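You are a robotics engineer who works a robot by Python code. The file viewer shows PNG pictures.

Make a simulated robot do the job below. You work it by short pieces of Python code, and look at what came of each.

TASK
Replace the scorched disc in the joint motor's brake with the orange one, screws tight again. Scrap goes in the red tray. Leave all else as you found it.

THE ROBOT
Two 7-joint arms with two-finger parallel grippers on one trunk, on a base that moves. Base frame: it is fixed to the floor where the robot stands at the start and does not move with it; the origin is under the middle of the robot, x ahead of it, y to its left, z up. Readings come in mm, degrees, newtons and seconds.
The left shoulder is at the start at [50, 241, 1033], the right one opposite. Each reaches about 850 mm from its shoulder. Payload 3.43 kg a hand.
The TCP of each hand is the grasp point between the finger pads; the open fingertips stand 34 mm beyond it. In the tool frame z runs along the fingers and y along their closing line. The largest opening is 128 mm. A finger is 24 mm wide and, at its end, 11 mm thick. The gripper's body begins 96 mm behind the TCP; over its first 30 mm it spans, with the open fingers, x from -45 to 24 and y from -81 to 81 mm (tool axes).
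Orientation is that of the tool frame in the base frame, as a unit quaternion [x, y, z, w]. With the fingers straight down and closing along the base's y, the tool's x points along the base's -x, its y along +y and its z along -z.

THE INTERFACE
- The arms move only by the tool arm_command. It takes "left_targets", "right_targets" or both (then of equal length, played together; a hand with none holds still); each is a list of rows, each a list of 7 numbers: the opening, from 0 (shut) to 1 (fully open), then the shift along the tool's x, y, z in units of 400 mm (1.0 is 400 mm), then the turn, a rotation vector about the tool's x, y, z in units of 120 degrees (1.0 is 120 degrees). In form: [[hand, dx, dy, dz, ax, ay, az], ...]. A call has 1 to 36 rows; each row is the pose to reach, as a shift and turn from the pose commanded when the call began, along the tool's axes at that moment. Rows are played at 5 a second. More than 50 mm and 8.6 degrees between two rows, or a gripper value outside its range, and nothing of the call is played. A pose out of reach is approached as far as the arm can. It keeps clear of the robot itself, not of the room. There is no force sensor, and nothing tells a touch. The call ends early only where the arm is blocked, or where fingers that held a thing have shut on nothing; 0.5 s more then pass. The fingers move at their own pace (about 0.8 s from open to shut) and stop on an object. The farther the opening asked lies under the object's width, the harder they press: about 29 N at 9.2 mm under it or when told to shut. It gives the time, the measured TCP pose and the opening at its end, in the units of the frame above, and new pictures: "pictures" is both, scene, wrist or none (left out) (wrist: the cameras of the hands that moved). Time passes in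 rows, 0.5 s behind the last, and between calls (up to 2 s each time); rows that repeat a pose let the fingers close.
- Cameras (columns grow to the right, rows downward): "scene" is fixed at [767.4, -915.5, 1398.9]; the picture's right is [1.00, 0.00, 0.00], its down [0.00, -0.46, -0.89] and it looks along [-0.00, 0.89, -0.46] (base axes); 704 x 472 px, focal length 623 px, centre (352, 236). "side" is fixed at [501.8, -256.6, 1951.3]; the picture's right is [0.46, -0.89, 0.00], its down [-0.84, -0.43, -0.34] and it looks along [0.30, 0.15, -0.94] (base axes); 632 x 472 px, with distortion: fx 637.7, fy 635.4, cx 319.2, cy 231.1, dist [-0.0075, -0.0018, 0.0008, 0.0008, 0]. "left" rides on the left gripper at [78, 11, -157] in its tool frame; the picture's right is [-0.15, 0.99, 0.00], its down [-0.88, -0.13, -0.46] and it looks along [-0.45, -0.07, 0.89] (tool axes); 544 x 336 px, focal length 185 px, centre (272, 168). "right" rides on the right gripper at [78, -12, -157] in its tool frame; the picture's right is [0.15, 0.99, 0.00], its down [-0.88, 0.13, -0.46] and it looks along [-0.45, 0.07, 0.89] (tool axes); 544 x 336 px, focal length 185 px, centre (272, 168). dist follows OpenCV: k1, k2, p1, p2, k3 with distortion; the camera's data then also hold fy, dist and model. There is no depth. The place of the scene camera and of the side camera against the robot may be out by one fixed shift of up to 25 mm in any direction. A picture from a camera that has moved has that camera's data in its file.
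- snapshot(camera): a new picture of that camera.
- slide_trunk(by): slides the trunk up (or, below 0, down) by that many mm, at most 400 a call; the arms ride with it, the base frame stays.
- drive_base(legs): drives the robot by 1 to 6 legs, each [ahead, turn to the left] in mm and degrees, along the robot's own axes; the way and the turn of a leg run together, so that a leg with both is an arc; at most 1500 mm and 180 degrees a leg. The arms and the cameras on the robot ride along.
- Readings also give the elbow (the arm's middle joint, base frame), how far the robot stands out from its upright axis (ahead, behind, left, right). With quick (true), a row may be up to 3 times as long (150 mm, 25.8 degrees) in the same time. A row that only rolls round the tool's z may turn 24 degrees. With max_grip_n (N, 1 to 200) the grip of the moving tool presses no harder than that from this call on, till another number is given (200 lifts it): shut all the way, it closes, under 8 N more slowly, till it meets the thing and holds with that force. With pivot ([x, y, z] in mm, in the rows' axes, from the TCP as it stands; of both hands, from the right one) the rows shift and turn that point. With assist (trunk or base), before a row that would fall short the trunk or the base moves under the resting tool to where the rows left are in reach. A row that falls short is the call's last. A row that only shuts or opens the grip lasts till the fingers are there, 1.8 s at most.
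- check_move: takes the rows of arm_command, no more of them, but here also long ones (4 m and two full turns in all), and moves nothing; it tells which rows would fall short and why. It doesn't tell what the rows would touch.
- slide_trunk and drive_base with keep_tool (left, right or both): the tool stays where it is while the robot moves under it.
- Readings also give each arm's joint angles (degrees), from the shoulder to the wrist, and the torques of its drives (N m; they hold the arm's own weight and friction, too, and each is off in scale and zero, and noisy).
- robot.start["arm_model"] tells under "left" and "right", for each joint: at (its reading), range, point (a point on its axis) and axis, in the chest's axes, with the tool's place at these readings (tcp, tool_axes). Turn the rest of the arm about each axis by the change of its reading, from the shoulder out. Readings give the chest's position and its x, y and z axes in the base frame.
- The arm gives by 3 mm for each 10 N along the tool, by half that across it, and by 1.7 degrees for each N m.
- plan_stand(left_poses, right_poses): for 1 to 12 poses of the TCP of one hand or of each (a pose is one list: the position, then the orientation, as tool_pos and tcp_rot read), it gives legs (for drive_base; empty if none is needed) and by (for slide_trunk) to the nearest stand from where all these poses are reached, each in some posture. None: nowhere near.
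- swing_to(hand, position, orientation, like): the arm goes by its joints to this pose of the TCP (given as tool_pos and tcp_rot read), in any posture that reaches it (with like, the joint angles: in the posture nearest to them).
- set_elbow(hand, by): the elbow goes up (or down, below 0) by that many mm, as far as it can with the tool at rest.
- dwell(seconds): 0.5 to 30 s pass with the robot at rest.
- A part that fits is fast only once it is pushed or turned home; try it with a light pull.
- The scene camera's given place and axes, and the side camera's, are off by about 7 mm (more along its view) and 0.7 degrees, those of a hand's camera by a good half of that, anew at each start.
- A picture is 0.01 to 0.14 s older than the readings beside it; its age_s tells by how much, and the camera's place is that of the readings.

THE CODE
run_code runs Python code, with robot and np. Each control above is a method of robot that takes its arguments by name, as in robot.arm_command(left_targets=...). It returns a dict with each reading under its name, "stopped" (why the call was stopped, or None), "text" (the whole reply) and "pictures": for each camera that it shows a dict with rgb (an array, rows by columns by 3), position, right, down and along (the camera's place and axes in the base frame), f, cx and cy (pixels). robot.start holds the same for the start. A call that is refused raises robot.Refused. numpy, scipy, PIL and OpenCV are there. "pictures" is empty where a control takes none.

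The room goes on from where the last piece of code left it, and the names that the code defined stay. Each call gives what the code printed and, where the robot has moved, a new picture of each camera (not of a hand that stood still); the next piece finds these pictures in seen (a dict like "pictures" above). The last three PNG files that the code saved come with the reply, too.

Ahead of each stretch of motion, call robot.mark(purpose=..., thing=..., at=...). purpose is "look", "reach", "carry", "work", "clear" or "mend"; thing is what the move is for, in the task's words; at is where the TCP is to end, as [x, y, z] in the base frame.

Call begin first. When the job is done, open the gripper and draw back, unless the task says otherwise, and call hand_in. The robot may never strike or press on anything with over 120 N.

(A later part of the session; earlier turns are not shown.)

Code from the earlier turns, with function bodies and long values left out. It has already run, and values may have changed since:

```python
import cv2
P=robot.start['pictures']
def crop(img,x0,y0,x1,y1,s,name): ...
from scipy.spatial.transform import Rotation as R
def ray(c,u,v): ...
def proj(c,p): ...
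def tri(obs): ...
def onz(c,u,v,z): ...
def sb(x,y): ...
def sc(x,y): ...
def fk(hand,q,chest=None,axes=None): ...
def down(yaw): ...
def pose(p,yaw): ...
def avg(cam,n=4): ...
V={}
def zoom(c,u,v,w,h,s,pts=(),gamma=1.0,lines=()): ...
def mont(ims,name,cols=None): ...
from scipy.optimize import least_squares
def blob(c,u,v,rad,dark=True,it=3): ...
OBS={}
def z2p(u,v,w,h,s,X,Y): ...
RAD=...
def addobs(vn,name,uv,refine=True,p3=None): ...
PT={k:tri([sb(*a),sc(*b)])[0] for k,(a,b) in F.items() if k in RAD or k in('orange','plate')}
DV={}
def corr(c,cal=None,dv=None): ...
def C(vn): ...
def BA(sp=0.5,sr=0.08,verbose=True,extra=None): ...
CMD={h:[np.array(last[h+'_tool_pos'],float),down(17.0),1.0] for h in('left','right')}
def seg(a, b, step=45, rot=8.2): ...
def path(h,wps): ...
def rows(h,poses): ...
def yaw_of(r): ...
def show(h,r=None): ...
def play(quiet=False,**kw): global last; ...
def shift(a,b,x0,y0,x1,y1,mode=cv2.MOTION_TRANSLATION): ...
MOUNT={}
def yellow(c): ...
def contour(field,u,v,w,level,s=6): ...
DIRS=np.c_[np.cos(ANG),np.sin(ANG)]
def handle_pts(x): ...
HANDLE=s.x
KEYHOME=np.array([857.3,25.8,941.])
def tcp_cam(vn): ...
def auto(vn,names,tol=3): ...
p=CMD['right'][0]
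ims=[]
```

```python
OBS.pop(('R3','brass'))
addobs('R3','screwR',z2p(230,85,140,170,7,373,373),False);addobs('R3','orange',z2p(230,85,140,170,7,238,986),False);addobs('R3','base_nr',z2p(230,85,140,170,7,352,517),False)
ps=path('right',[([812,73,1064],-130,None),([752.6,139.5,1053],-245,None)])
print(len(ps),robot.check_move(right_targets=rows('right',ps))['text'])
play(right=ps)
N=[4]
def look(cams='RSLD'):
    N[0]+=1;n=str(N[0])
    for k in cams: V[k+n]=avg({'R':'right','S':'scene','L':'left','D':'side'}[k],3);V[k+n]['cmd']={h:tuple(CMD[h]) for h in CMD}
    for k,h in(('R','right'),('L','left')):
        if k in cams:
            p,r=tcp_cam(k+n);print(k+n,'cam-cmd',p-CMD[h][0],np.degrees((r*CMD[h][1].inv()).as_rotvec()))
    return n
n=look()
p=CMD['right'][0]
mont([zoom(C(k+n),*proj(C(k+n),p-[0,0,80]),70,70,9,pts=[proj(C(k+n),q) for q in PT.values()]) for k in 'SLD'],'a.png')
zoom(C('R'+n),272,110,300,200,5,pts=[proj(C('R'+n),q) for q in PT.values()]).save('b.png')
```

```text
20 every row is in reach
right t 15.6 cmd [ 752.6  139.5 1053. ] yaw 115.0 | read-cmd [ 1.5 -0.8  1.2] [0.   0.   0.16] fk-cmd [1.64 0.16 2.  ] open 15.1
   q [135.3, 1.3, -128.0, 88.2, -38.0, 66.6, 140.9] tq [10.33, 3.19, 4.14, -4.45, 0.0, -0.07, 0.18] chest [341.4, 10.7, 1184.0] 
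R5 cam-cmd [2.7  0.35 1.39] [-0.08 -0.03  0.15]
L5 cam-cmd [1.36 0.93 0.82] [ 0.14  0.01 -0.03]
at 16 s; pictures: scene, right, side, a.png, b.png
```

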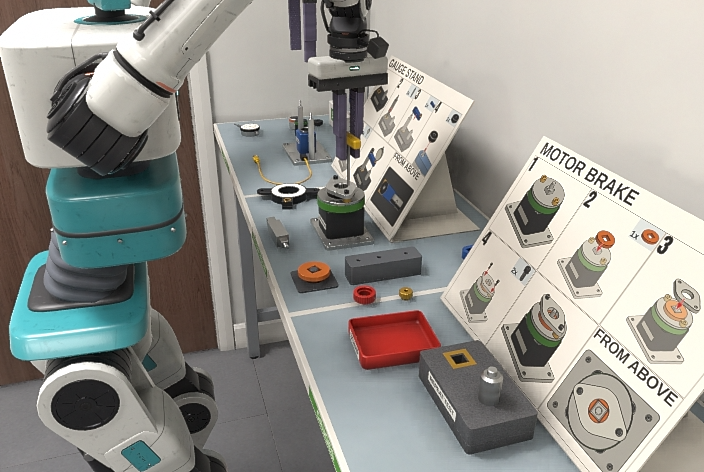

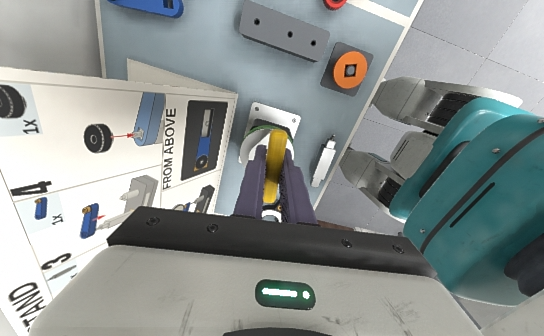

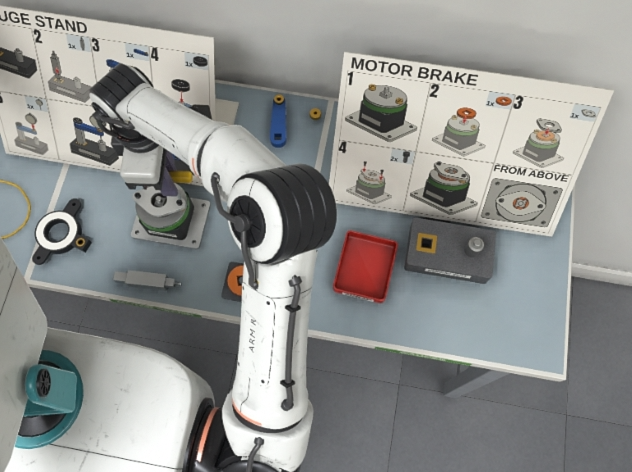

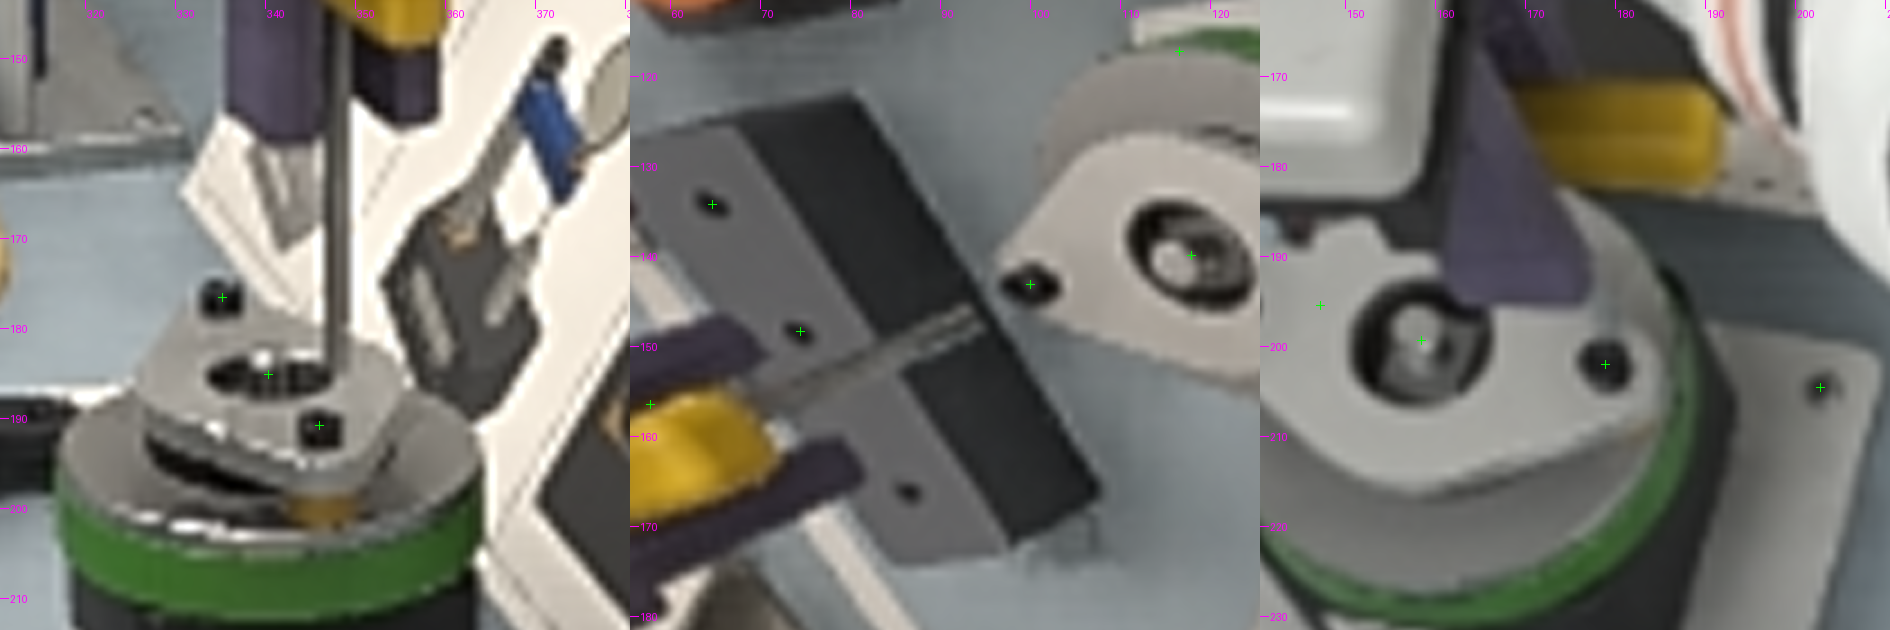

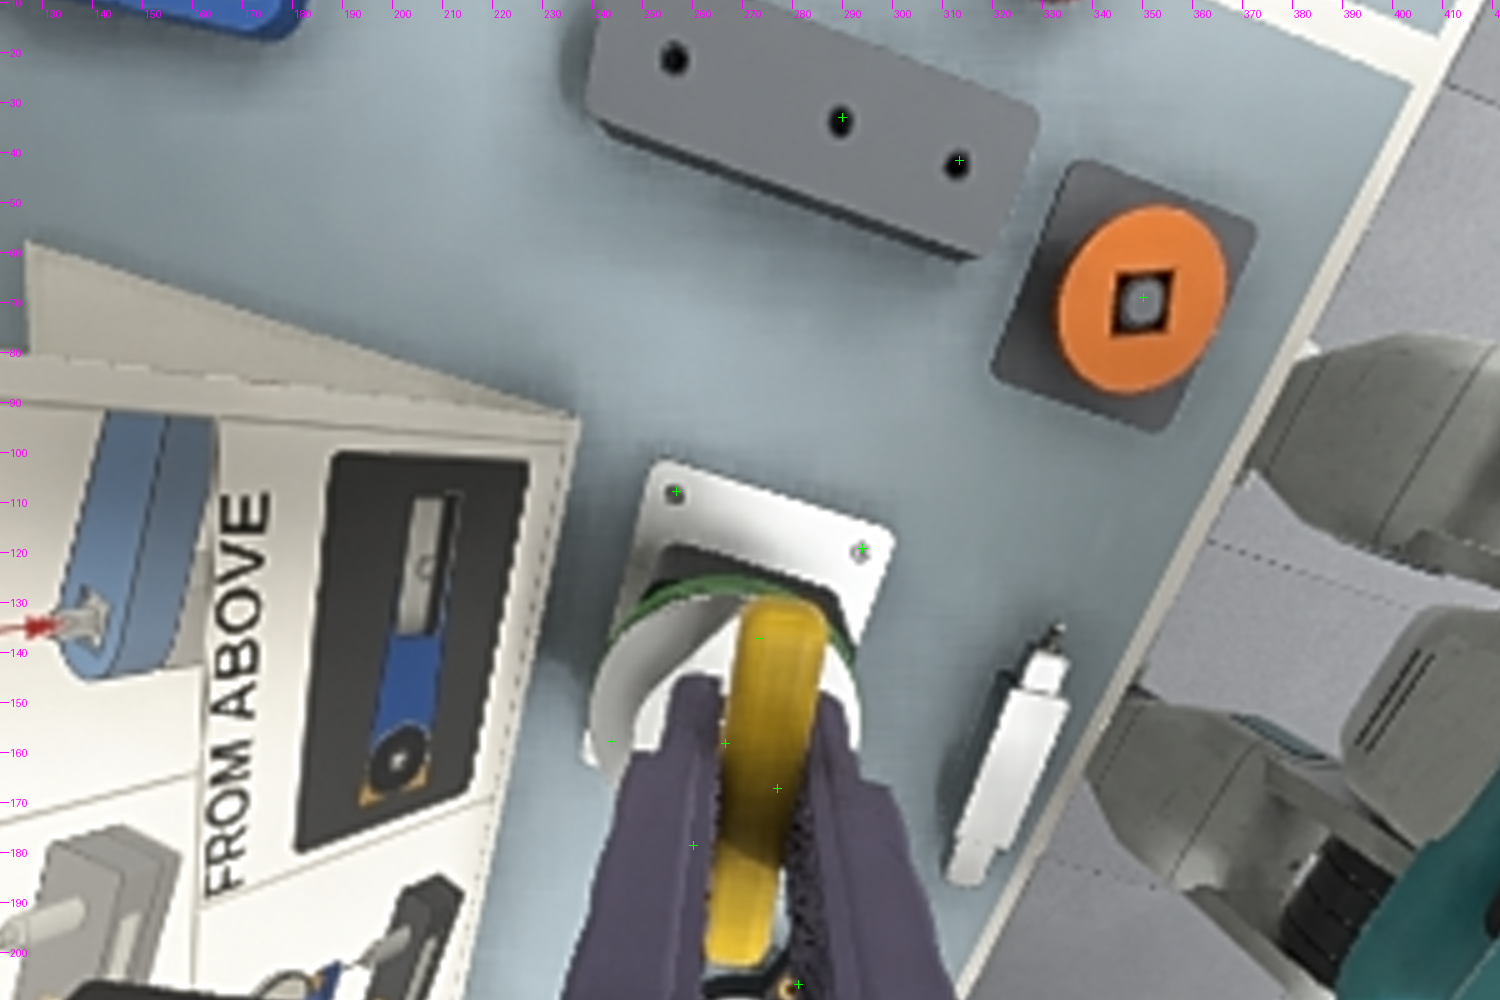

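```python
RAD['keyhole']=3.3;PT['keyhole']=np.array([857.5,26.5,882.])
def orange_c(vn):
    c=C(vn);u,v=proj(c,PT['orange']);ks=contour(yellow(c),u,v,32,75)
    k=ks[1];q=np.array([onz(c,a,b,PT['orange'][2]) for a,b in k]);m=cv2.moments(q[:,:2].astype(np.float32))
    return proj(c,[m['m10']/m['m00'],m['m01']/m['m00'],PT['orange'][2]])
auto('R5',['hole1','hole2','keyhole','base_fr']);auto('L5',['hole1','hole2','keyhole','base_nl','ringb','screwL']);auto('L3',['keyhole']);auto('D3',['hole1','hole2','keyhole']);auto('S5',['hole1','hole2','keyhole','screwL','screwR'])
addobs('R5','base_nr',z2p(272,110,300,200,5,860,551),False)
for vn in('R0','R1','R2','R3','R5','L0','L3','L5','D0','S0'): OBS[(vn,'orange')]=orange_c(vn)
def flat(cal,dv,pt):
    return np.array([pt['hole1'][2]-pt['hole2'][2],pt['hole1'][2]-pt['keyhole'][2],pt['base_nr'][2]-pt['base_fr'][2],pt['base_nr'][2]-pt['base_nl'][2],pt['screwL'][2]-pt['screwR'][2],*((pt['screwL']+pt['screwR'])/2-pt['plate'])[:2],*((pt['base_nl']+pt['base_fr'])/2-pt['plate'])[:2]])/0.15
BA(extra=flat)
from scipy.ndimage import map_coordinates
def shaft(vn,ref,p0,ds):
    # centre line of the shaft by difference to a reference picture / local background
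    c=C(vn);g=c['f32'].mean(2);out=[]
    a=proj(c,p0);b=proj(c,p0-[0,0,90]);t=(b-a)/np.linalg.norm(b-a);nn=np.array([-t[1],t[0]])
    for d in ds:
        m=proj(c,p0-[0,0,d]);s=np.arange(-4,4.01,.1);q=m+s[:,None]*nn
        pr=map_coordinates(g,[q[:,1],q[:,0]],order=3);gr=np.gradient(pr)*ref
        i=np.argmax(gr*(s<0.5));j=np.argmin(gr*(s>s[i]))
        out.append((d,(s[i]+s[j])/2,s[j]-s[i],*(m+nn*(s[i]+s[j])/2)))
    return np.array(out)
def tool(vn):
    p,r=tcp_cam(vn);dv=DV.get(vn,np.zeros(6));dr=R.from_rotvec(np.radians(dv[3:]));c=V[vn]['position']
    return c+dv[:3]+dr.apply(p-c),dr*r
for n,sg,ds in(('3',1,range(48,66,3)),('5',-1,range(42,88,4))):
    p,r=tool('R'+n);print(p);print(shaft('S'+n,sg,p,ds)[:,:3].T)
for n,sg,ds in(('3',-1,range(52,82,4)),('5',1,range(68,90,3))):
    p,r=tool('R'+n);print(shaft('L'+n,sg,p,ds)[:,:3].T)
ims=[]
for n in'35':
    p,r=tool('R'+n)
    for k in'SL':
        c=C(k+n);ims.append(zoom(c,*proj(c,p-[0,0,75]),40,40,14,pts=[proj(c,p+r.apply([0,0,d])) for d in(40,60,80,91)]))
mont(ims,'a.png',2)
```

```text
right [ 0.02 -4.08 -5.18  0.12  0.01 -0.17] [0.6  1.36 2.44 0.12 0.12 0.17]
left [-0.05 -2.47  0.44  0.21  0.25  0.58] [1.79 1.87 2.63 0.13 0.15 0.18]
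scene [ -5.22  -3.47 -11.06   0.29   0.17   0.31] [4.04 4.22 4.2  0.18 0.21 0.17]
side [ -2.33   5.6  -14.79  -0.15   0.18  -0.01] [3.49 3.68 3.74 0.17 0.17 0.18]
L1 [-0.02 -0.02 -0.07  0.01  0.   -0.  ]
L3 [-0.06  0.09  0.02 -0.01  0.01  0.01]
L5 [-0.01  0.07 -0.   -0.    0.01  0.  ]
R0 [ 0.18  0.07  0.06  0.01 -0.04 -0.  ]
R1 [-0.31 -0.01  0.5  -0.03  0.   -0.07]
R2 [ 0.24  0.06 -0.11  0.03  0.04  0.02]
R3 [-0.04  0.08 -0.35  0.01 -0.02  0.01]
R5 [ 0.02 -0.19 -0.08 -0.02  0.01  0.04]
base_fr [792.81 134.21 855.41] [0.42 0.44 2.98]
base_nl [690.78 215.97 855.39] [0.72 0.72 2.98]
base_nr [722.18 112.5  855.4 ] [0.49 0.48 2.97]
brass [850.2  -61.51 860.33] [0.58 0.58 3.  ]
brass2 [1061.49   35.83  860.08] [1.2  0.91 3.15]
hole1 [773.22   1.2  881.76] [0.41 0.43 2.92]
hole2 [808.59  11.97 881.73] [0.39 0.4  2.92]
keyhole [856.64  26.52 881.71] [0.45 0.45 2.92]
orange [697.23  -6.18 868.5 ] [0.54 0.56 2.94]
plate [741.78 174.99 946.51] [0.54 0.54 2.83]
ringb [625.87 293.22 864.32] [0.99 1.01 3.01]
screwL [731.17 210.4  949.88] [0.64 0.65 2.81]
screwR [752.45 139.44 949.97] [0.47 0.48 2.81]
rms 3.179833864906721 [(('L0', 'orange'), np.float64(30.92)), (('S5', 'screwR'), np.float64(1.52))]
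[ 837.64   46.69 1044.32]
[[48.   51.   54.   57.   60.   63.  ]
 [-1.65 -1.75 -1.55 -1.4  -0.35 -0.3 ]
 [ 1.9   1.9   2.5   2.8   5.1   5.2 ]]
[ 755.26  139.56 1054.28]
[[42.   46.   50.   54.   58.   62.   66.   70.   74.   78.   82.   86.  ]
 [-0.95 -0.9  -0.9  -0.85 -0.8  -0.85 -0.8  -0.8  -0.8  -0.8  -0.75 -0.75]
 [ 2.9   3.    3.    3.1   3.    2.9   3.    3.    3.    3.    2.9   3.1 ]]
[[52.   56.   60.   64.   68.   72.   76.   80.  ]
 [ 1.15  1.15  1.15  1.1   1.1   1.1   1.05  0.85]
 [ 2.3   2.3   2.3   2.2   2.    2.2   2.1   1.9 ]]
[[68.   71.   74.   77.   80.   83.   86.   89.  ]
 [ 0.   -0.25 -0.2  -0.3  -0.35 -1.4  -1.65  0.75]
 [ 3.4   3.3   4.    3.8   3.9   1.2   1.3   1.3 ]]
at 16 s; pictures: a.png
```

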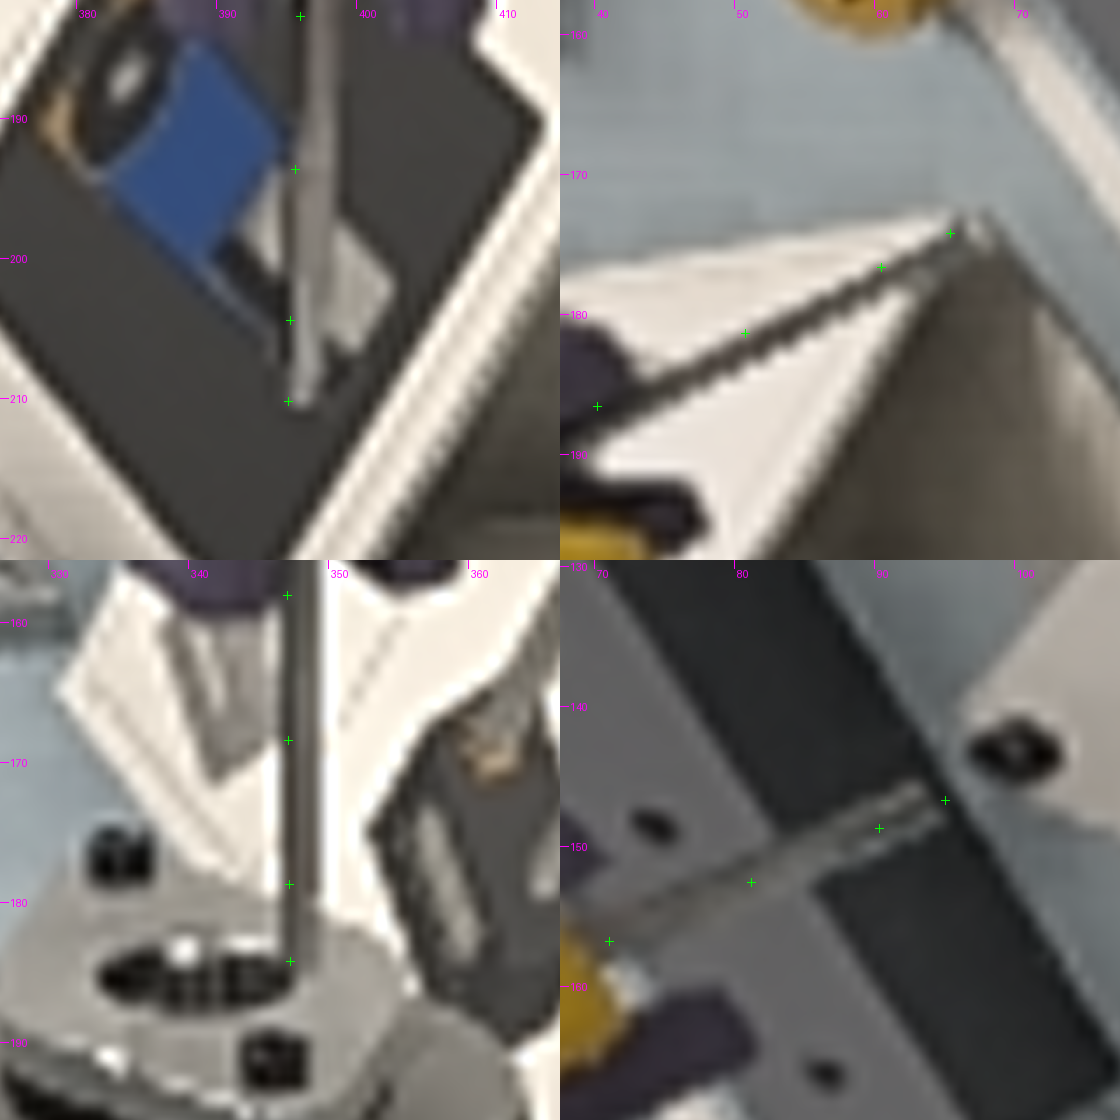

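```python
OBS.pop(('L0','orange'))
OBS[('S5','screwR')]=np.array([346.2,191.2]);OBS[('S5','screwL')]=np.array([335.2,176.8])
for k in('screwR','screwL','plate','hole1','hole2','keyhole','orange'):print(k,proj(C('S5'),PT[k]),OBS.get(('S5',k)),OBS.get(('S0',k)))
BA(extra=flat,verbose=False)
for vn in('R2','R3','R5'):
    c=C(vn);p,r=tool(vn);k=contour(yellow(c),275,165,45,35)[0];sp=(k@DIRS.T).max(0)
    def f(x):
        q=handle_pts([x[0],x[1],x[2],90+x[3],*HANDLE[4:]]);return (proj(c,p+r.apply(q))@DIRS.T).max(0)-sp
    s=least_squares(f,[0,0,2,0],loss='soft_l1',f_scale=.3);print(vn,s.x,np.abs(s.fun).mean())
p,r=tool('R2');print('keyhole in tool at grasp',r.inv().apply(PT['keyhole']-p))
ims=[]
for n,k,ref in(('3','S','S0'),('3','L','L5'),('5','S','S3'),('5','L','L3')):
    p,r=tool('R'+n);c=dict(C(k+n));lin=lambda a:(a/255)**2.2
    a,b=lin(c['f32']),lin(V[ref]['f32']);u,v=proj(c,p-[0,0,75]).astype(int);g=np.median((a/(b+1e-4))[v-20:v+20,u-20:u+20])
    c['f32']=(128+90*np.log((a+.01)/(g*b+.01))).astype(np.float32)
    ims.append(zoom(c,u,v,40,40,14,pts=[proj(c,p+r.apply([0,0,d])) for d in(40,60,80,91)]))
mont(ims,'a.png',2)
```

```text
screwR [345.8 190.9] [346.2 191.2] None
screwL [335.12 176.6 ] [335.2 176.8] [335.08 176.58]
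plate [340.32 185.21] None [340.58 185.08]
hole1 [357.81 259.8 ] [357.76 259.87] [357.71 259.77]
hole2 [378.29 256.64] [378.37 256.68] [378.31 256.7 ]
keyhole [405.55 252.44] [405.23 252.67] None
orange [313.26 268.89] None [313.42 268.89]
R2 [ 3.32  0.68 -1.81 -0.65] 0.34942112847991486
R3 [  7.71  -0.65 -19.79  -0.76] 0.5738945054821324
R5 [ 4.26  0.98 -4.33 -0.63] 0.22507990822109458
keyhole in tool at grasp [ 1.77  0.56 58.22]
at 16 s; pictures: a.png
```

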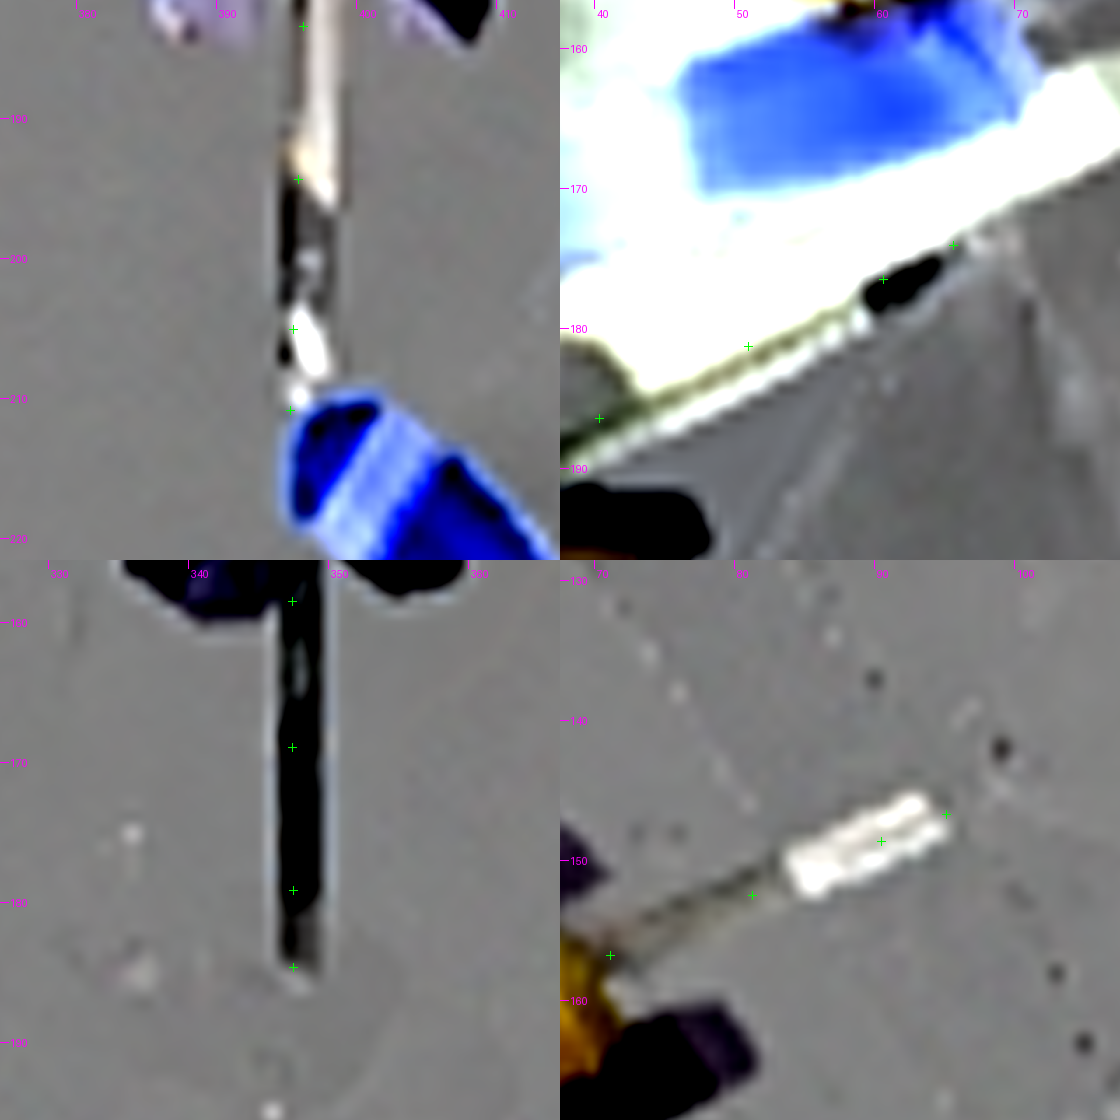

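```python
OBS[('S5','screwR')]=np.array([346.2,191.0])
MOUNT['right']=(MOUNT['right'][0],np.array([78,-12,-157.]));MOUNT['left']=(MOUNT['left'][0],np.array([78,11,-157.]))
BA(sp=0.15,sr=0.02,extra=flat)
for vn in('R0','R1','R2','R3','R5'):
    p,r=tcp_cam(vn);print(vn,r.inv().apply(p-V[vn]['read']['right_tool_pos']))
p,r=tool('R2');print('keyhole in tool at grasp',r.inv().apply(PT['keyhole']-p))
TIP=np.array([2.2,0,90.5])
def cur(h='right'):
    c=dict(robot.snapshot(camera=h)['pictures'][h]);c['name']=h;V['_']=c;return tcp_cam('_')
def tipnow():
    p,r=cur();return p+r.apply(TIP)
def tipcmd(): return CMD['right'][0]+CMD['right'][1].apply(TIP)
def kp(tip,yaw): return (np.array(tip,float)-down(yaw).apply(TIP),down(yaw),0.0)
YAW=-245.
err=tipnow()-tipcmd();print('tip',tipnow(),'err',err)
tgt=PT['screwR']+[0,0,5]
robot.mark(purpose='reach',thing='right screw',at=list(kp(tgt,YAW)[0]))
play(right=[kp(tgt-err,YAW)])
print('tip-tgt',tipnow()-tgt,'err',tipnow()-tipcmd())
def tipview(n,ref,name='a.png',cams='SL'):
    p,r=tcp_cam('R'+n)
    mont([zoom(C(k+n),*proj(C(k+n),ref+[0,0,10]),40,40,14,pts=[proj(C(k+n),p+r.apply(TIP-[0,0,d])) for d in(15,30)]) for k in cams],name)
n=look();tipview(n,PT['screwR'],cams='SLD')
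```

```text
right [ 0.2  -4.46 -5.53  0.05 -0.03 -0.14] [0.46 1.28 2.39 0.09 0.08 0.11]
left [ 1.24 -2.89  0.83  0.23  0.17  0.53] [1.3  1.63 2.53 0.12 0.12 0.13]
scene [ -8.01  -3.63 -13.98   0.27   0.3    0.15] [3.42 3.93 3.39 0.16 0.17 0.15]
side [ -2.84   5.88 -16.21  -0.14   0.21  -0.02] [3.29 3.53 3.06 0.17 0.16 0.13]
L1 [-0.    0.01 -0.02  0.    0.    0.  ]
L3 [-0.    0.01  0.   -0.   -0.    0.  ]
L5 [-0.02  0.02 -0.02  0.    0.   -0.  ]
R0 [ 0.08  0.04  0.04  0.01 -0.01  0.  ]
R1 [-0.19 -0.08  0.13 -0.01  0.02 -0.01]
R2 [ 0.08  0.03 -0.08  0.01 -0.    0.  ]
R3 [ 0.06  0.07 -0.09  0.01 -0.01  0.  ]
R5 [-0.02 -0.06 -0.   -0.01  0.    0.  ]
base_fr [792.81 134.42 854.97] [0.21 0.22 2.79]
base_nl [690.51 216.25 854.96] [0.44 0.44 2.79]
base_nr [722.05 112.7  854.97] [0.28 0.25 2.79]
brass [850.19 -61.58 860.21] [0.35 0.35 2.8 ]
brass2 [1061.49   35.77  860.41] [0.83 0.58 2.91]
hole1 [773.07   1.2  881.58] [0.21 0.23 2.75]
hole2 [808.5   11.98 881.55] [0.19 0.21 2.75]
keyhole [856.61  26.56 881.53] [0.26 0.27 2.75]
orange [696.83  -6.18 867.88] [0.3  0.31 2.76]
plate [741.62 175.27 946.27] [0.3  0.29 2.71]
ringb [625.54 293.56 863.82] [0.62 0.64 2.85]
screwL [730.9  210.8  949.53] [0.39 0.39 2.7 ]
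screwR [752.45 139.67 949.55] [0.26 0.26 2.7 ]
rms 0.15131924089515306 []
R0 [-0.34 -0.7  -0.37]
R1 [-0.26  1.17  1.36]
R2 [ 0.86  0.34 -0.16]
R3 [-0.72  0.4  -1.48]
R5 [-0.93 -1.08 -0.19]
keyhole in tool at grasp [ 2.23  0.08 59.23]
tip [755.67 137.89 963.89] err [2.14 0.38 1.39]
right t 16.3 cmd [ 749.38  141.28 1043.66] yaw 115.0 | read-cmd [-0.18 -0.38  1.64] [-0.04  0.16  0.16] fk-cmd [-0.3  -0.94  1.21] open 15.1
   q [134.9, 0.8, -128.3, 89.5, -38.4, 65.0, 141.9] tq [11.58, 2.58, 4.29, -4.21, 0.04, -0.15, 0.23] chest [341.4, 10.7, 1184.0] 
tip-tgt [-3.61 -1.32 -1.05] err [-1.47 -0.93  0.34]
R6 cam-cmd [-1.71 -0.67  0.33] [-0.17 -0.15  0.19]
L6 cam-cmd [1.41 1.57 0.82] [ 0.12  0.   -0.03]
at 16 s; pictures: scene, right, side, a.png
```

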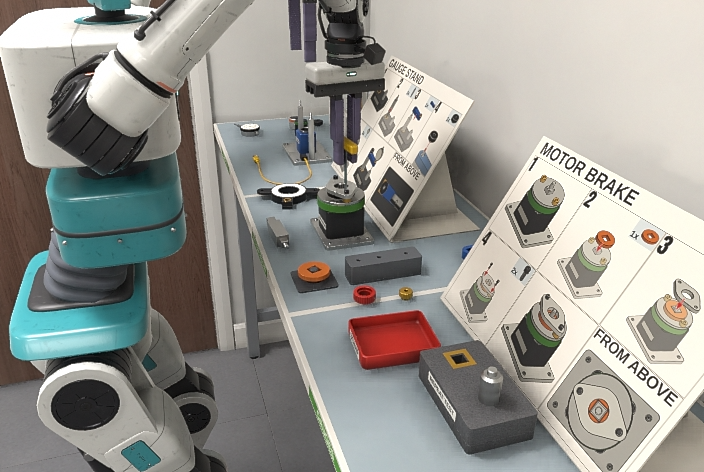

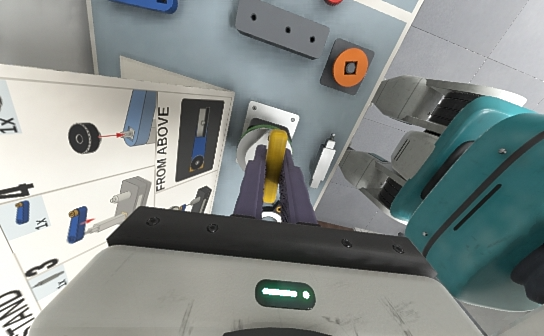

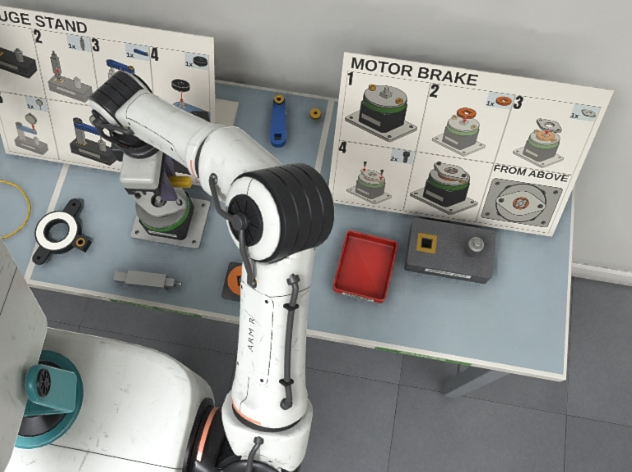

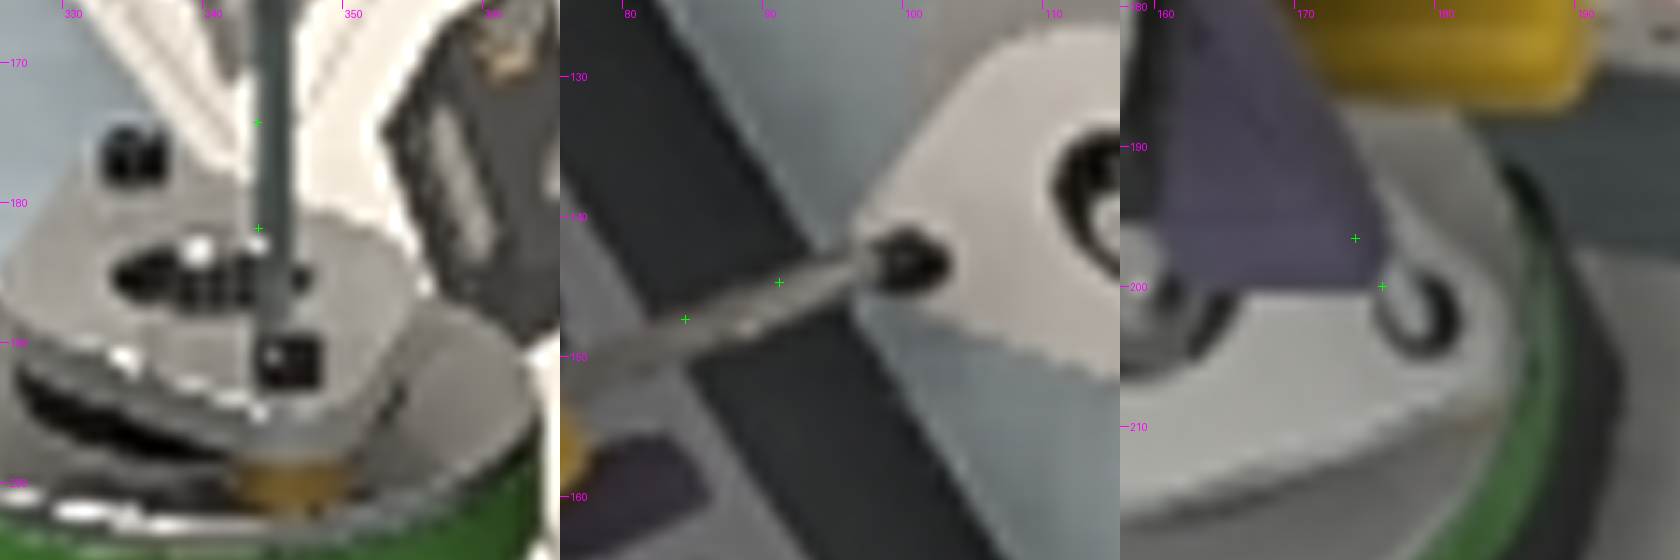

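```python
auto('R6',['hole1','hole2','keyhole','base_fr']);OBS[('R6','orange')]=orange_c('R6')
auto('L6',['hole1','keyhole','base_nl','ringb','screwL'])
BA(sp=0.7,sr=0.1,extra=flat)
p,r=tool('R2');print('keyhole in tool at grasp',r.inv().apply(PT['keyhole']-p))
def shaft_u(c,u0,rows_):
    g=c['f32'].mean(2);o=[]
    for v in rows_:
        s=np.arange(-4,4.01,.05);pr=map_coordinates(g,[np.full_like(s,v),u0+s],order=3);gr=np.gradient(pr)
        i=np.argmin(gr);j=np.argmax(gr*(s>s[i]));o.append(u0+(s[i]+s[j])/2)
    return np.array(o)
for n in'56':
    p,r=tool('R'+n);t=p+r.apply(TIP);c=C('S'+n);q=proj(c,p+r.apply(TIP-[0,0,30]))
    print(n,'tip-screw',t-PT['screwR'],'tool-cmd',p-V['R'+n]['cmd']['right'][0],'scene pred',q,'obs',shaft_u(c,q[0],range(168,179,2)))
    print(shaft('L'+n,1,p+r.apply([*TIP[:2],0]),range(62,82,3))[:,:3].T)
ims=[]
p,r=tool('R6')
for k in'SLD':
    c=C(k+'6');ims.append(zoom(c,*proj(c,PT['screwR']+[0,0,10]),30,30,20,pts=[proj(c,p+r.apply(TIP-[0,0,d])) for d in(0,15,30)],lines=[[proj(c,PT['screwR']+[0,0,d]) for d in(0,30)]]))
mont(ims,'a.png')
```

```text
right [-0.29 -3.85 -5.67  0.14  0.03 -0.21] [0.6  1.36 2.44 0.13 0.12 0.17]
left [ 0.03 -3.18  0.57  0.23  0.2   0.46] [1.88 1.88 2.63 0.13 0.15 0.19]
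scene [ -6.76  -3.81 -11.86   0.31   0.23   0.11] [4.13 4.22 4.57 0.17 0.21 0.16]
side [ -2.2    4.67 -14.7   -0.19   0.16  -0.09] [3.54 3.67 4.04 0.17 0.17 0.19]
L5 [-0.04  0.02 -0.03  0.01  0.01 -0.01]
L6 [ 0.02 -0.02 -0.04  0.02 -0.01 -0.01]
R0 [ 0.09  0.26  0.09  0.01 -0.03  0.03]
R1 [-0.39  0.01  0.6  -0.04 -0.01 -0.08]
R2 [ 0.26  0.03 -0.04  0.04  0.05  0.01]
R3 [-0.04  0.   -0.54 -0.   -0.02  0.  ]
R5 [-0.33 -0.23 -0.2  -0.02  0.05  0.05]
R6 [ 0.58 -0.03  0.15 -0.01 -0.06  0.01]
base_fr [792.47 134.18 856.14] [0.44 0.46 3.07]
base_nl [690.32 215.73 856.13] [0.74 0.75 3.07]
base_nr [721.9  112.41 856.14] [0.52 0.49 3.07]
brass [849.99 -61.35 861.36] [0.65 0.68 3.09]
brass2 [1060.8    36.09  861.11] [1.36 0.97 3.27]
hole1 [772.99   1.25 882.65] [0.46 0.49 3.01]
hole2 [808.36  12.03 882.63] [0.44 0.46 3.01]
keyhole [856.23  26.67 882.61] [0.49 0.48 3.01]
orange [696.97  -6.24 868.94] [0.6  0.61 3.03]
plate [741.39 174.87 947.29] [0.55 0.57 2.88]
ringb [625.39 292.81 865.06] [1.04 1.06 3.09]
screwL [730.65 210.36 950.5 ] [0.65 0.68 2.86]
screwR [752.29 139.3  950.53] [0.48 0.5  2.86]
rms 0.12404496014023601 []
keyhole in tool at grasp [ 2.32 -0.3  58.14]
5 tip-screw [ 2.78 -1.77 13.18] tool-cmd [1.56 0.17 1.2 ] scene pred [347.51 169.58] obs [347.98 348.01 348.01 348.01 347.98 348.01]
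[[62.   65.   68.   71.   74.   77.   80.  ]
 [ 0.9   1.3   0.45  0.15  0.15  0.15  0.05]
 [ 2.6   1.8   3.1   3.5   3.5   3.9   4.1 ]]
6 tip-screw [-2.6  -1.04  3.06] tool-cmd [-0.96 -0.74  0.42] scene pred [344.52 174.61] obs [343.49 343.57 345.04 345.09 345.07 345.07]
[[62.   65.   68.   71.   74.   77.   80.  ]
 [ 0.55  0.5   0.65  0.75  0.65  0.55  0.7 ]
 [ 2.9   3.4   3.5   2.9   3.1   3.1   2.8 ]]
at 16 s; pictures: a.png
```

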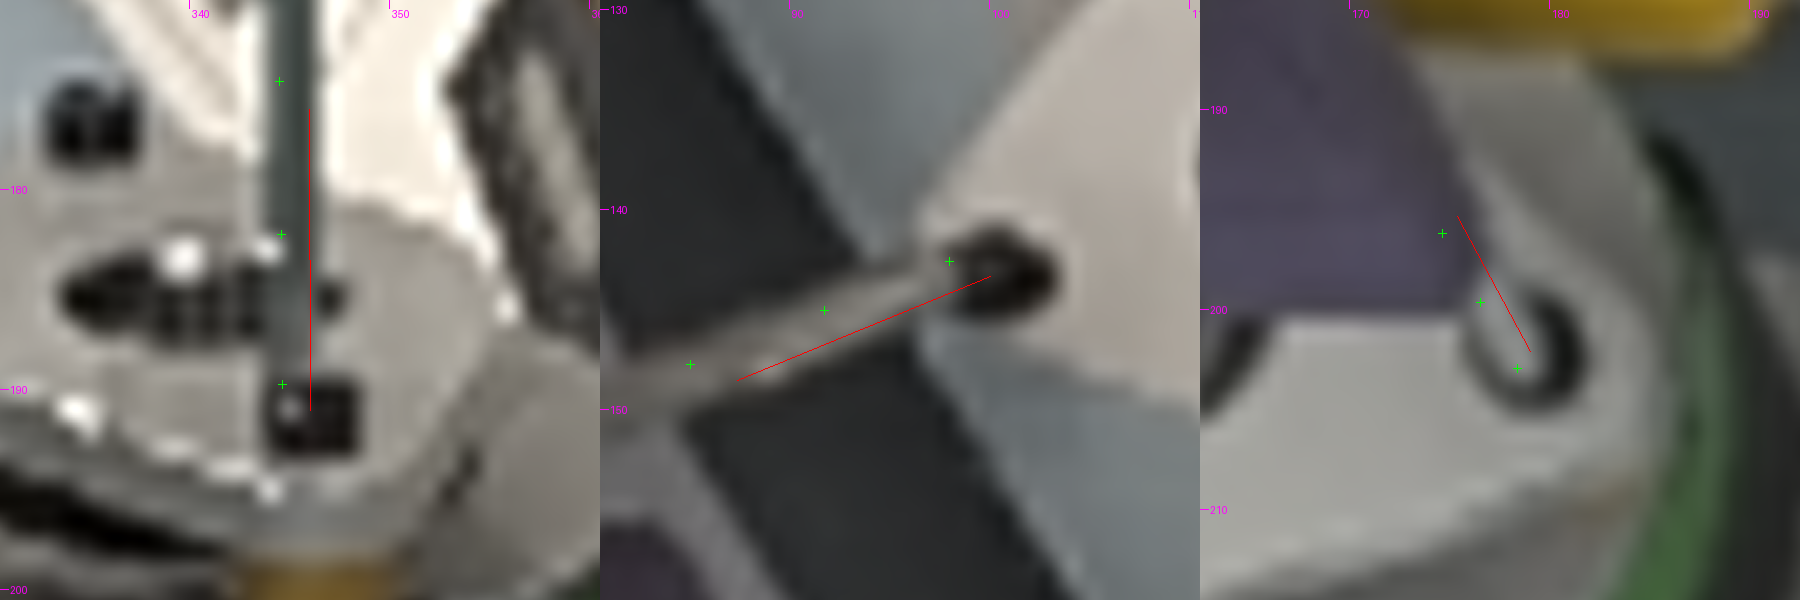

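```python
def locate(vn,names=('hole1','hole2','keyhole','base_fr'),orange=True):
    auto(vn,names)
    if orange: OBS[(vn,'orange')]=orange_c(vn)
    ks=[k for (v,k) in OBS if v==vn];X=np.array([PT[k] for k in ks]);U=np.array([OBS[(vn,k)] for k in ks])
    s=least_squares(lambda d:np.r_[(proj(corr(V[vn],None,d),X)-U).ravel()/.15,d/np.array([.7]*3+[.1]*3)],np.zeros(6),loss='soft_l1',f_scale=2)
    DV[vn]=s.x;print(vn,'dv',s.x,'res',np.abs(s.fun[:-6]).max().round(1)*.15,len(ks));return tool(vn)
def report(n,scr,**kw):
    p,r=locate('R'+n,**kw);t=p+r.apply(TIP);c=C('S'+n);q=proj(c,p+r.apply(TIP-[0,0,30]))
    print('tip-screw',t-PT[scr],'tip-cmd',t-tipcmd(),'scene pred',q,'obs',shaft_u(c,q[0],range(int(q[1])-4,int(q[1])+5,2)),'screw u',proj(c,PT[scr]+[0,0,33]))
    ims=[]
    for k in'SLD':
        c=C(k+n);ims.append(zoom(c,*proj(c,PT[scr]+[0,0,10]),30,30,16,pts=[proj(c,p+r.apply(TIP-[0,0,d])) for d in(15,30)],lines=[[proj(c,PT[scr]+[0,0,d]) for d in(12,30)]]))
    mont(ims,'a.png');return t
play(right=[kp(tipcmd()+[1.8,1.0,0.5],YAW)])
n=look();report(n,'screwR')
```

```text
right t 16.7 cmd [ 751.18  142.28 1044.16] yaw 115.0 | read-cmd [0.42 1.22 0.54] [-0.04  0.16  0.16] fk-cmd [-0.07  0.63  1.57] open 15.1
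   q [134.6, 0.5, -128.2, 88.6, -38.4, 65.4, 141.7] tq [10.93, 2.38, 4.05, -4.3, 0.04, -0.14, 0.21] chest [341.4, 10.8, 1184.0] 
R7 cam-cmd [-2.59 -0.57  0.43] [-0.14  0.07  0.17]
L7 cam-cmd [1.51 1.68 0.72] [ 0.12  0.   -0.03]
R7 dv [ 1.81  0.63 -0.01  0.07 -0.15  0.08] res 0.105 5
tip-screw [-0.51  1.06  3.52] tip-cmd [-0.33  0.07  0.39] scene pred [345.71 173.96] obs [345.36 346.28 346.33 346.33 346.13] screw u [346.   174.45]
at 17 s; pictures: scene, side, a.png
```

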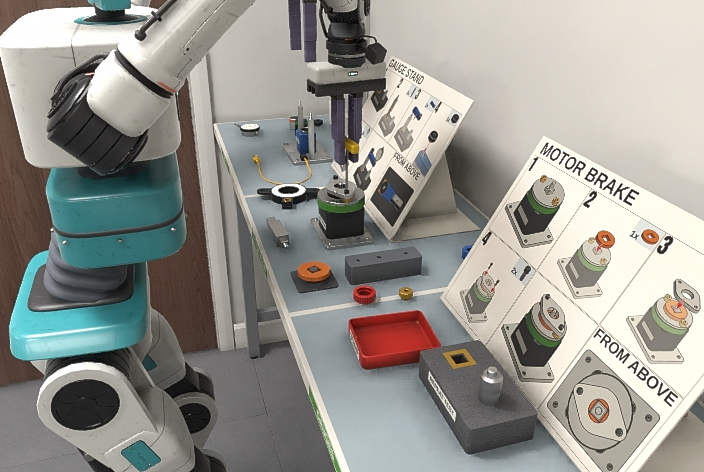

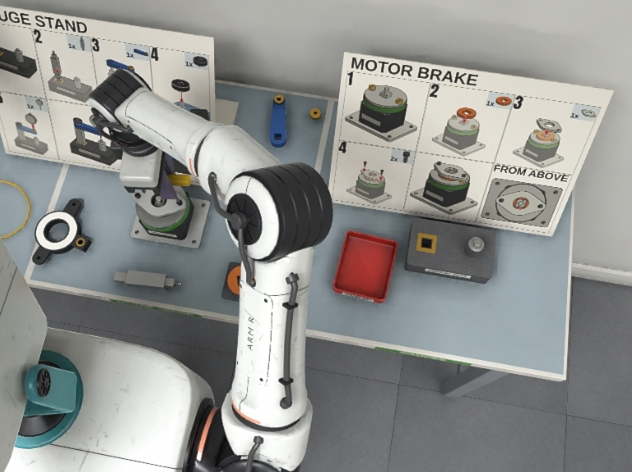

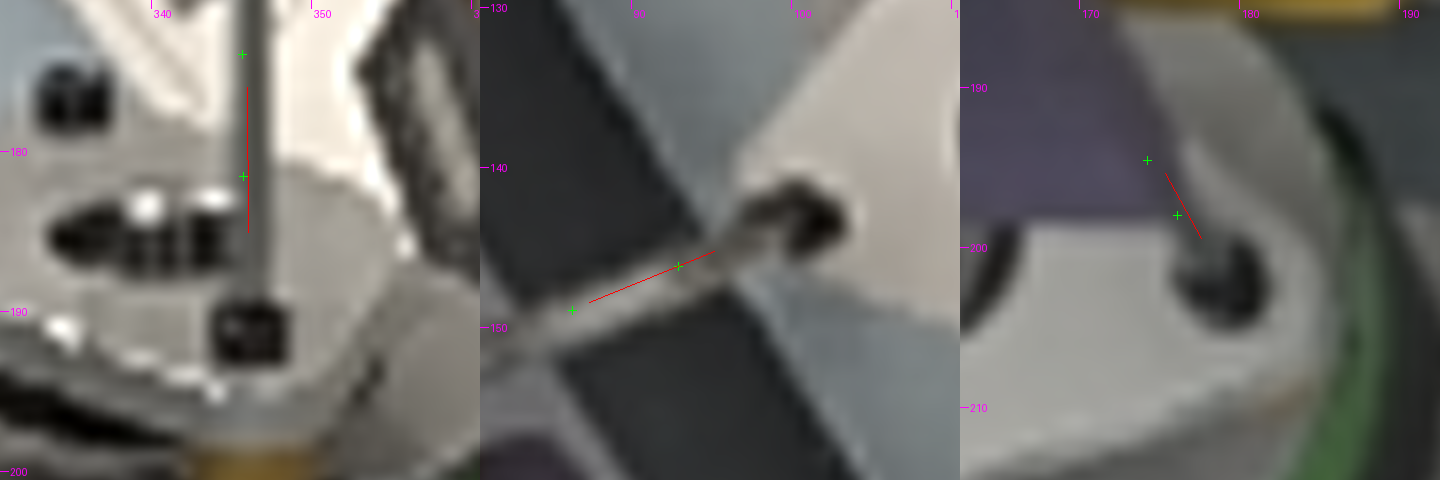

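```python
AX=tipcmd()[:2]+[-0.25,-0.6]
print(AX-PT['screwR'][:2])
Z0=PT['screwR'][2]
def turn(ax,y0,y1,z0,z1,step=8.2):
    n=int(np.ceil(abs(y1-y0)/step));return [kp([*ax,z0+(z1-z0)*i/n],y0+(y1-y0)*i/n) for i in range(1,n+1)]
robot.mark(purpose='work',thing='right screw',at=list(kp([*AX,Z0-1.5],YAW)[0]))
play(right=[kp([*AX,Z0+2.5],YAW),kp([*AX,Z0-0.5],YAW)]+turn(AX,YAW,YAW+70,Z0-0.5,Z0-1.5));YAW+=70
n=look();report(n,'screwR',names=('hole1','hole2','keyhole','base_fr','ringb'),orange=False)
```

```text
[-0.43  0.38]
right t 19.3 cmd [ 749.67  139.49 1039.53] yaw -175.0 | read-cmd [0.23 0.41 1.17] [0.21 0.47 0.16] fk-cmd [ 0.33 -0.1   1.27] open 15.1
   q [124.8, 7.1, -116.2, 89.5, -52.9, 72.9, 80.2] tq [11.52, 2.51, 5.09, -4.33, -0.49, -0.05, 0.16] chest [341.1, 10.7, 1184.0] 
R8 cam-cmd [-0.13 -0.56  0.44] [0.1  0.45 0.08]
L8 cam-cmd [1.28 1.58 0.96] [ 0.12 -0.02 -0.03]
R8 dv [ 0.44 -0.14  0.04 -0.04 -0.05 -0.07] res 0.09 5
tip-screw [-0.63 -0.23 -1.09] tip-cmd [-0.2  -0.62  0.41] scene pred [345.78 176.59] obs [346.28 346.21 346.18 346.16 346.23] screw u [346.   174.45]
at 19 s; pictures: scene, right, side, a.png
```

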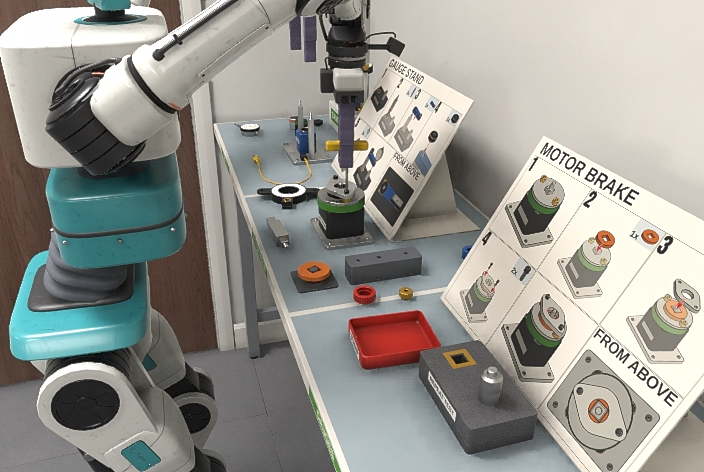

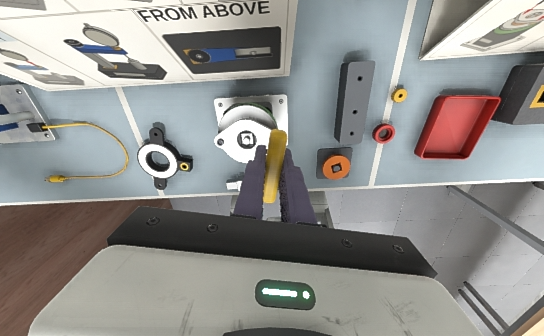

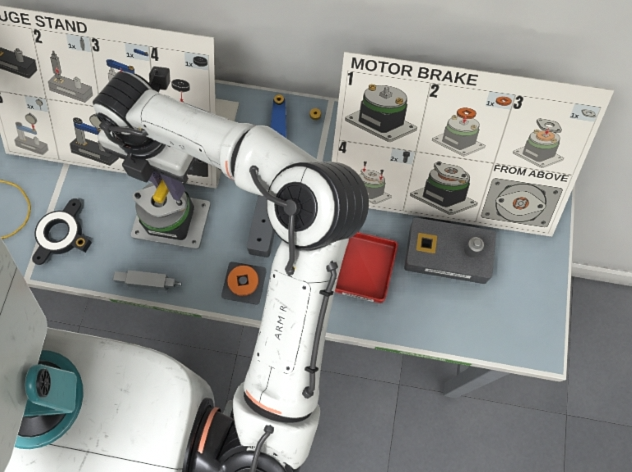

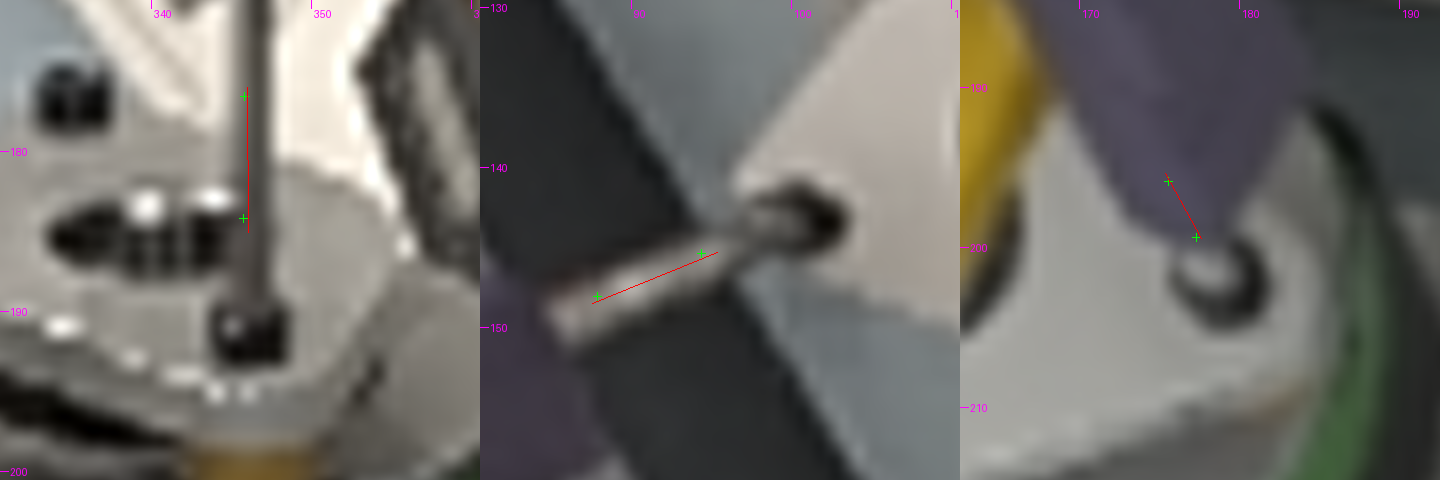

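```python
def hpos(vn):
    c=V[vn];y=yellow(c);k=contour(y,275,165,45,35)[0];top=k[k[:,1]<k[:,1].min()+6];bot=k[k[:,1]>k[:,1].max()-6]
    return np.array([top[:,0].mean(),k[:,1].min(),bot[:,0].mean(),k[:,1].max()])
print([hpos(v) for v in('R2','R5','R7','R8')])
for y in(60,70,80): print(y,robot.check_move(right_targets=rows('right',turn(AX,YAW,y,Z0-1.5,Z0-1)))['text'])
try:
    play(right=turn(AX,YAW,65,Z0-1.8,Z0-1.2,step=16))
except robot.Refused as e:
    print('refused',e);play(right=turn(AX,YAW,65,Z0-1.8,Z0-1.2))
YAW=65
n=look();report(n,'screwR');print(hpos('R'+n))
```

```text
[array([277.14, 128.33, 268.36, 202.5 ]), array([277.84, 128.  , 268.67, 203.17]), array([277.96, 128.  , 268.57, 203.  ]), array([277.12, 127.83, 268.49, 203.17])]
60 right hand would fall short: row 23, 24, 25, 26, 27, 28, 29 (row 23: joint 3, 7 at its end (1 is at the shoulder); short by 2.0 mm and 53.0 degrees; another posture of the arm reaches the last pose; with assist the robot looks for a place from which the rows are in reach)
70 right hand would fall short: row 23, 24, 25, 26, 27, 28, 29 (row 23: joint 3, 7 at its end (1 is at the shoulder); short by 1.0 mm and 52.0 degrees; another posture of the arm reaches the last pose; with assist the robot looks for a place from which the rows are in reach)
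80 right hand would fall short: row 23, 24, 25, 26, 27, 28, 29 (row 23: joint 3, 7 at its end (1 is at the shoulder); short by 2.0 mm and 56.0 degrees; another posture of the arm reaches the last pose; with assist the robot looks for a place from which the rows are in reach)
right t 22.6 cmd [ 752.79  141.68 1039.83] yaw 65.0 | read-cmd [ 0.21 -0.58  0.57] [ 0.39  0.25 -0.16] fk-cmd [-0.24 -0.38  1.04] open 15.1
   q [103.6, 11.9, -89.9, 89.0, -76.5, 92.8, -150.4] tq [12.57, 1.06, 6.01, -1.43, -0.31, 0.04, 0.23] chest [340.5, 11.1, 1183.7] 
R9 cam-cmd [ 0.04 -0.3   1.27] [ 0.27  0.18 -0.1 ]
L9 cam-cmd [1.53 1.66 0.83] [ 0.12 -0.   -0.04]
R9 dv [ 0.07 -0.02 -0.52  0.    0.   -0.09] res 0.3 5
tip-screw [-0.49  0.47 -0.46] tip-cmd [-0.06  0.08  0.74] scene pred [345.79 176.15] obs [346.52 346.37 346.37 346.32 346.42] screw u [346.   174.45]
[277.84 128.   268.48 202.17]
at 23 s; pictures: scene, right, side, a.png
```

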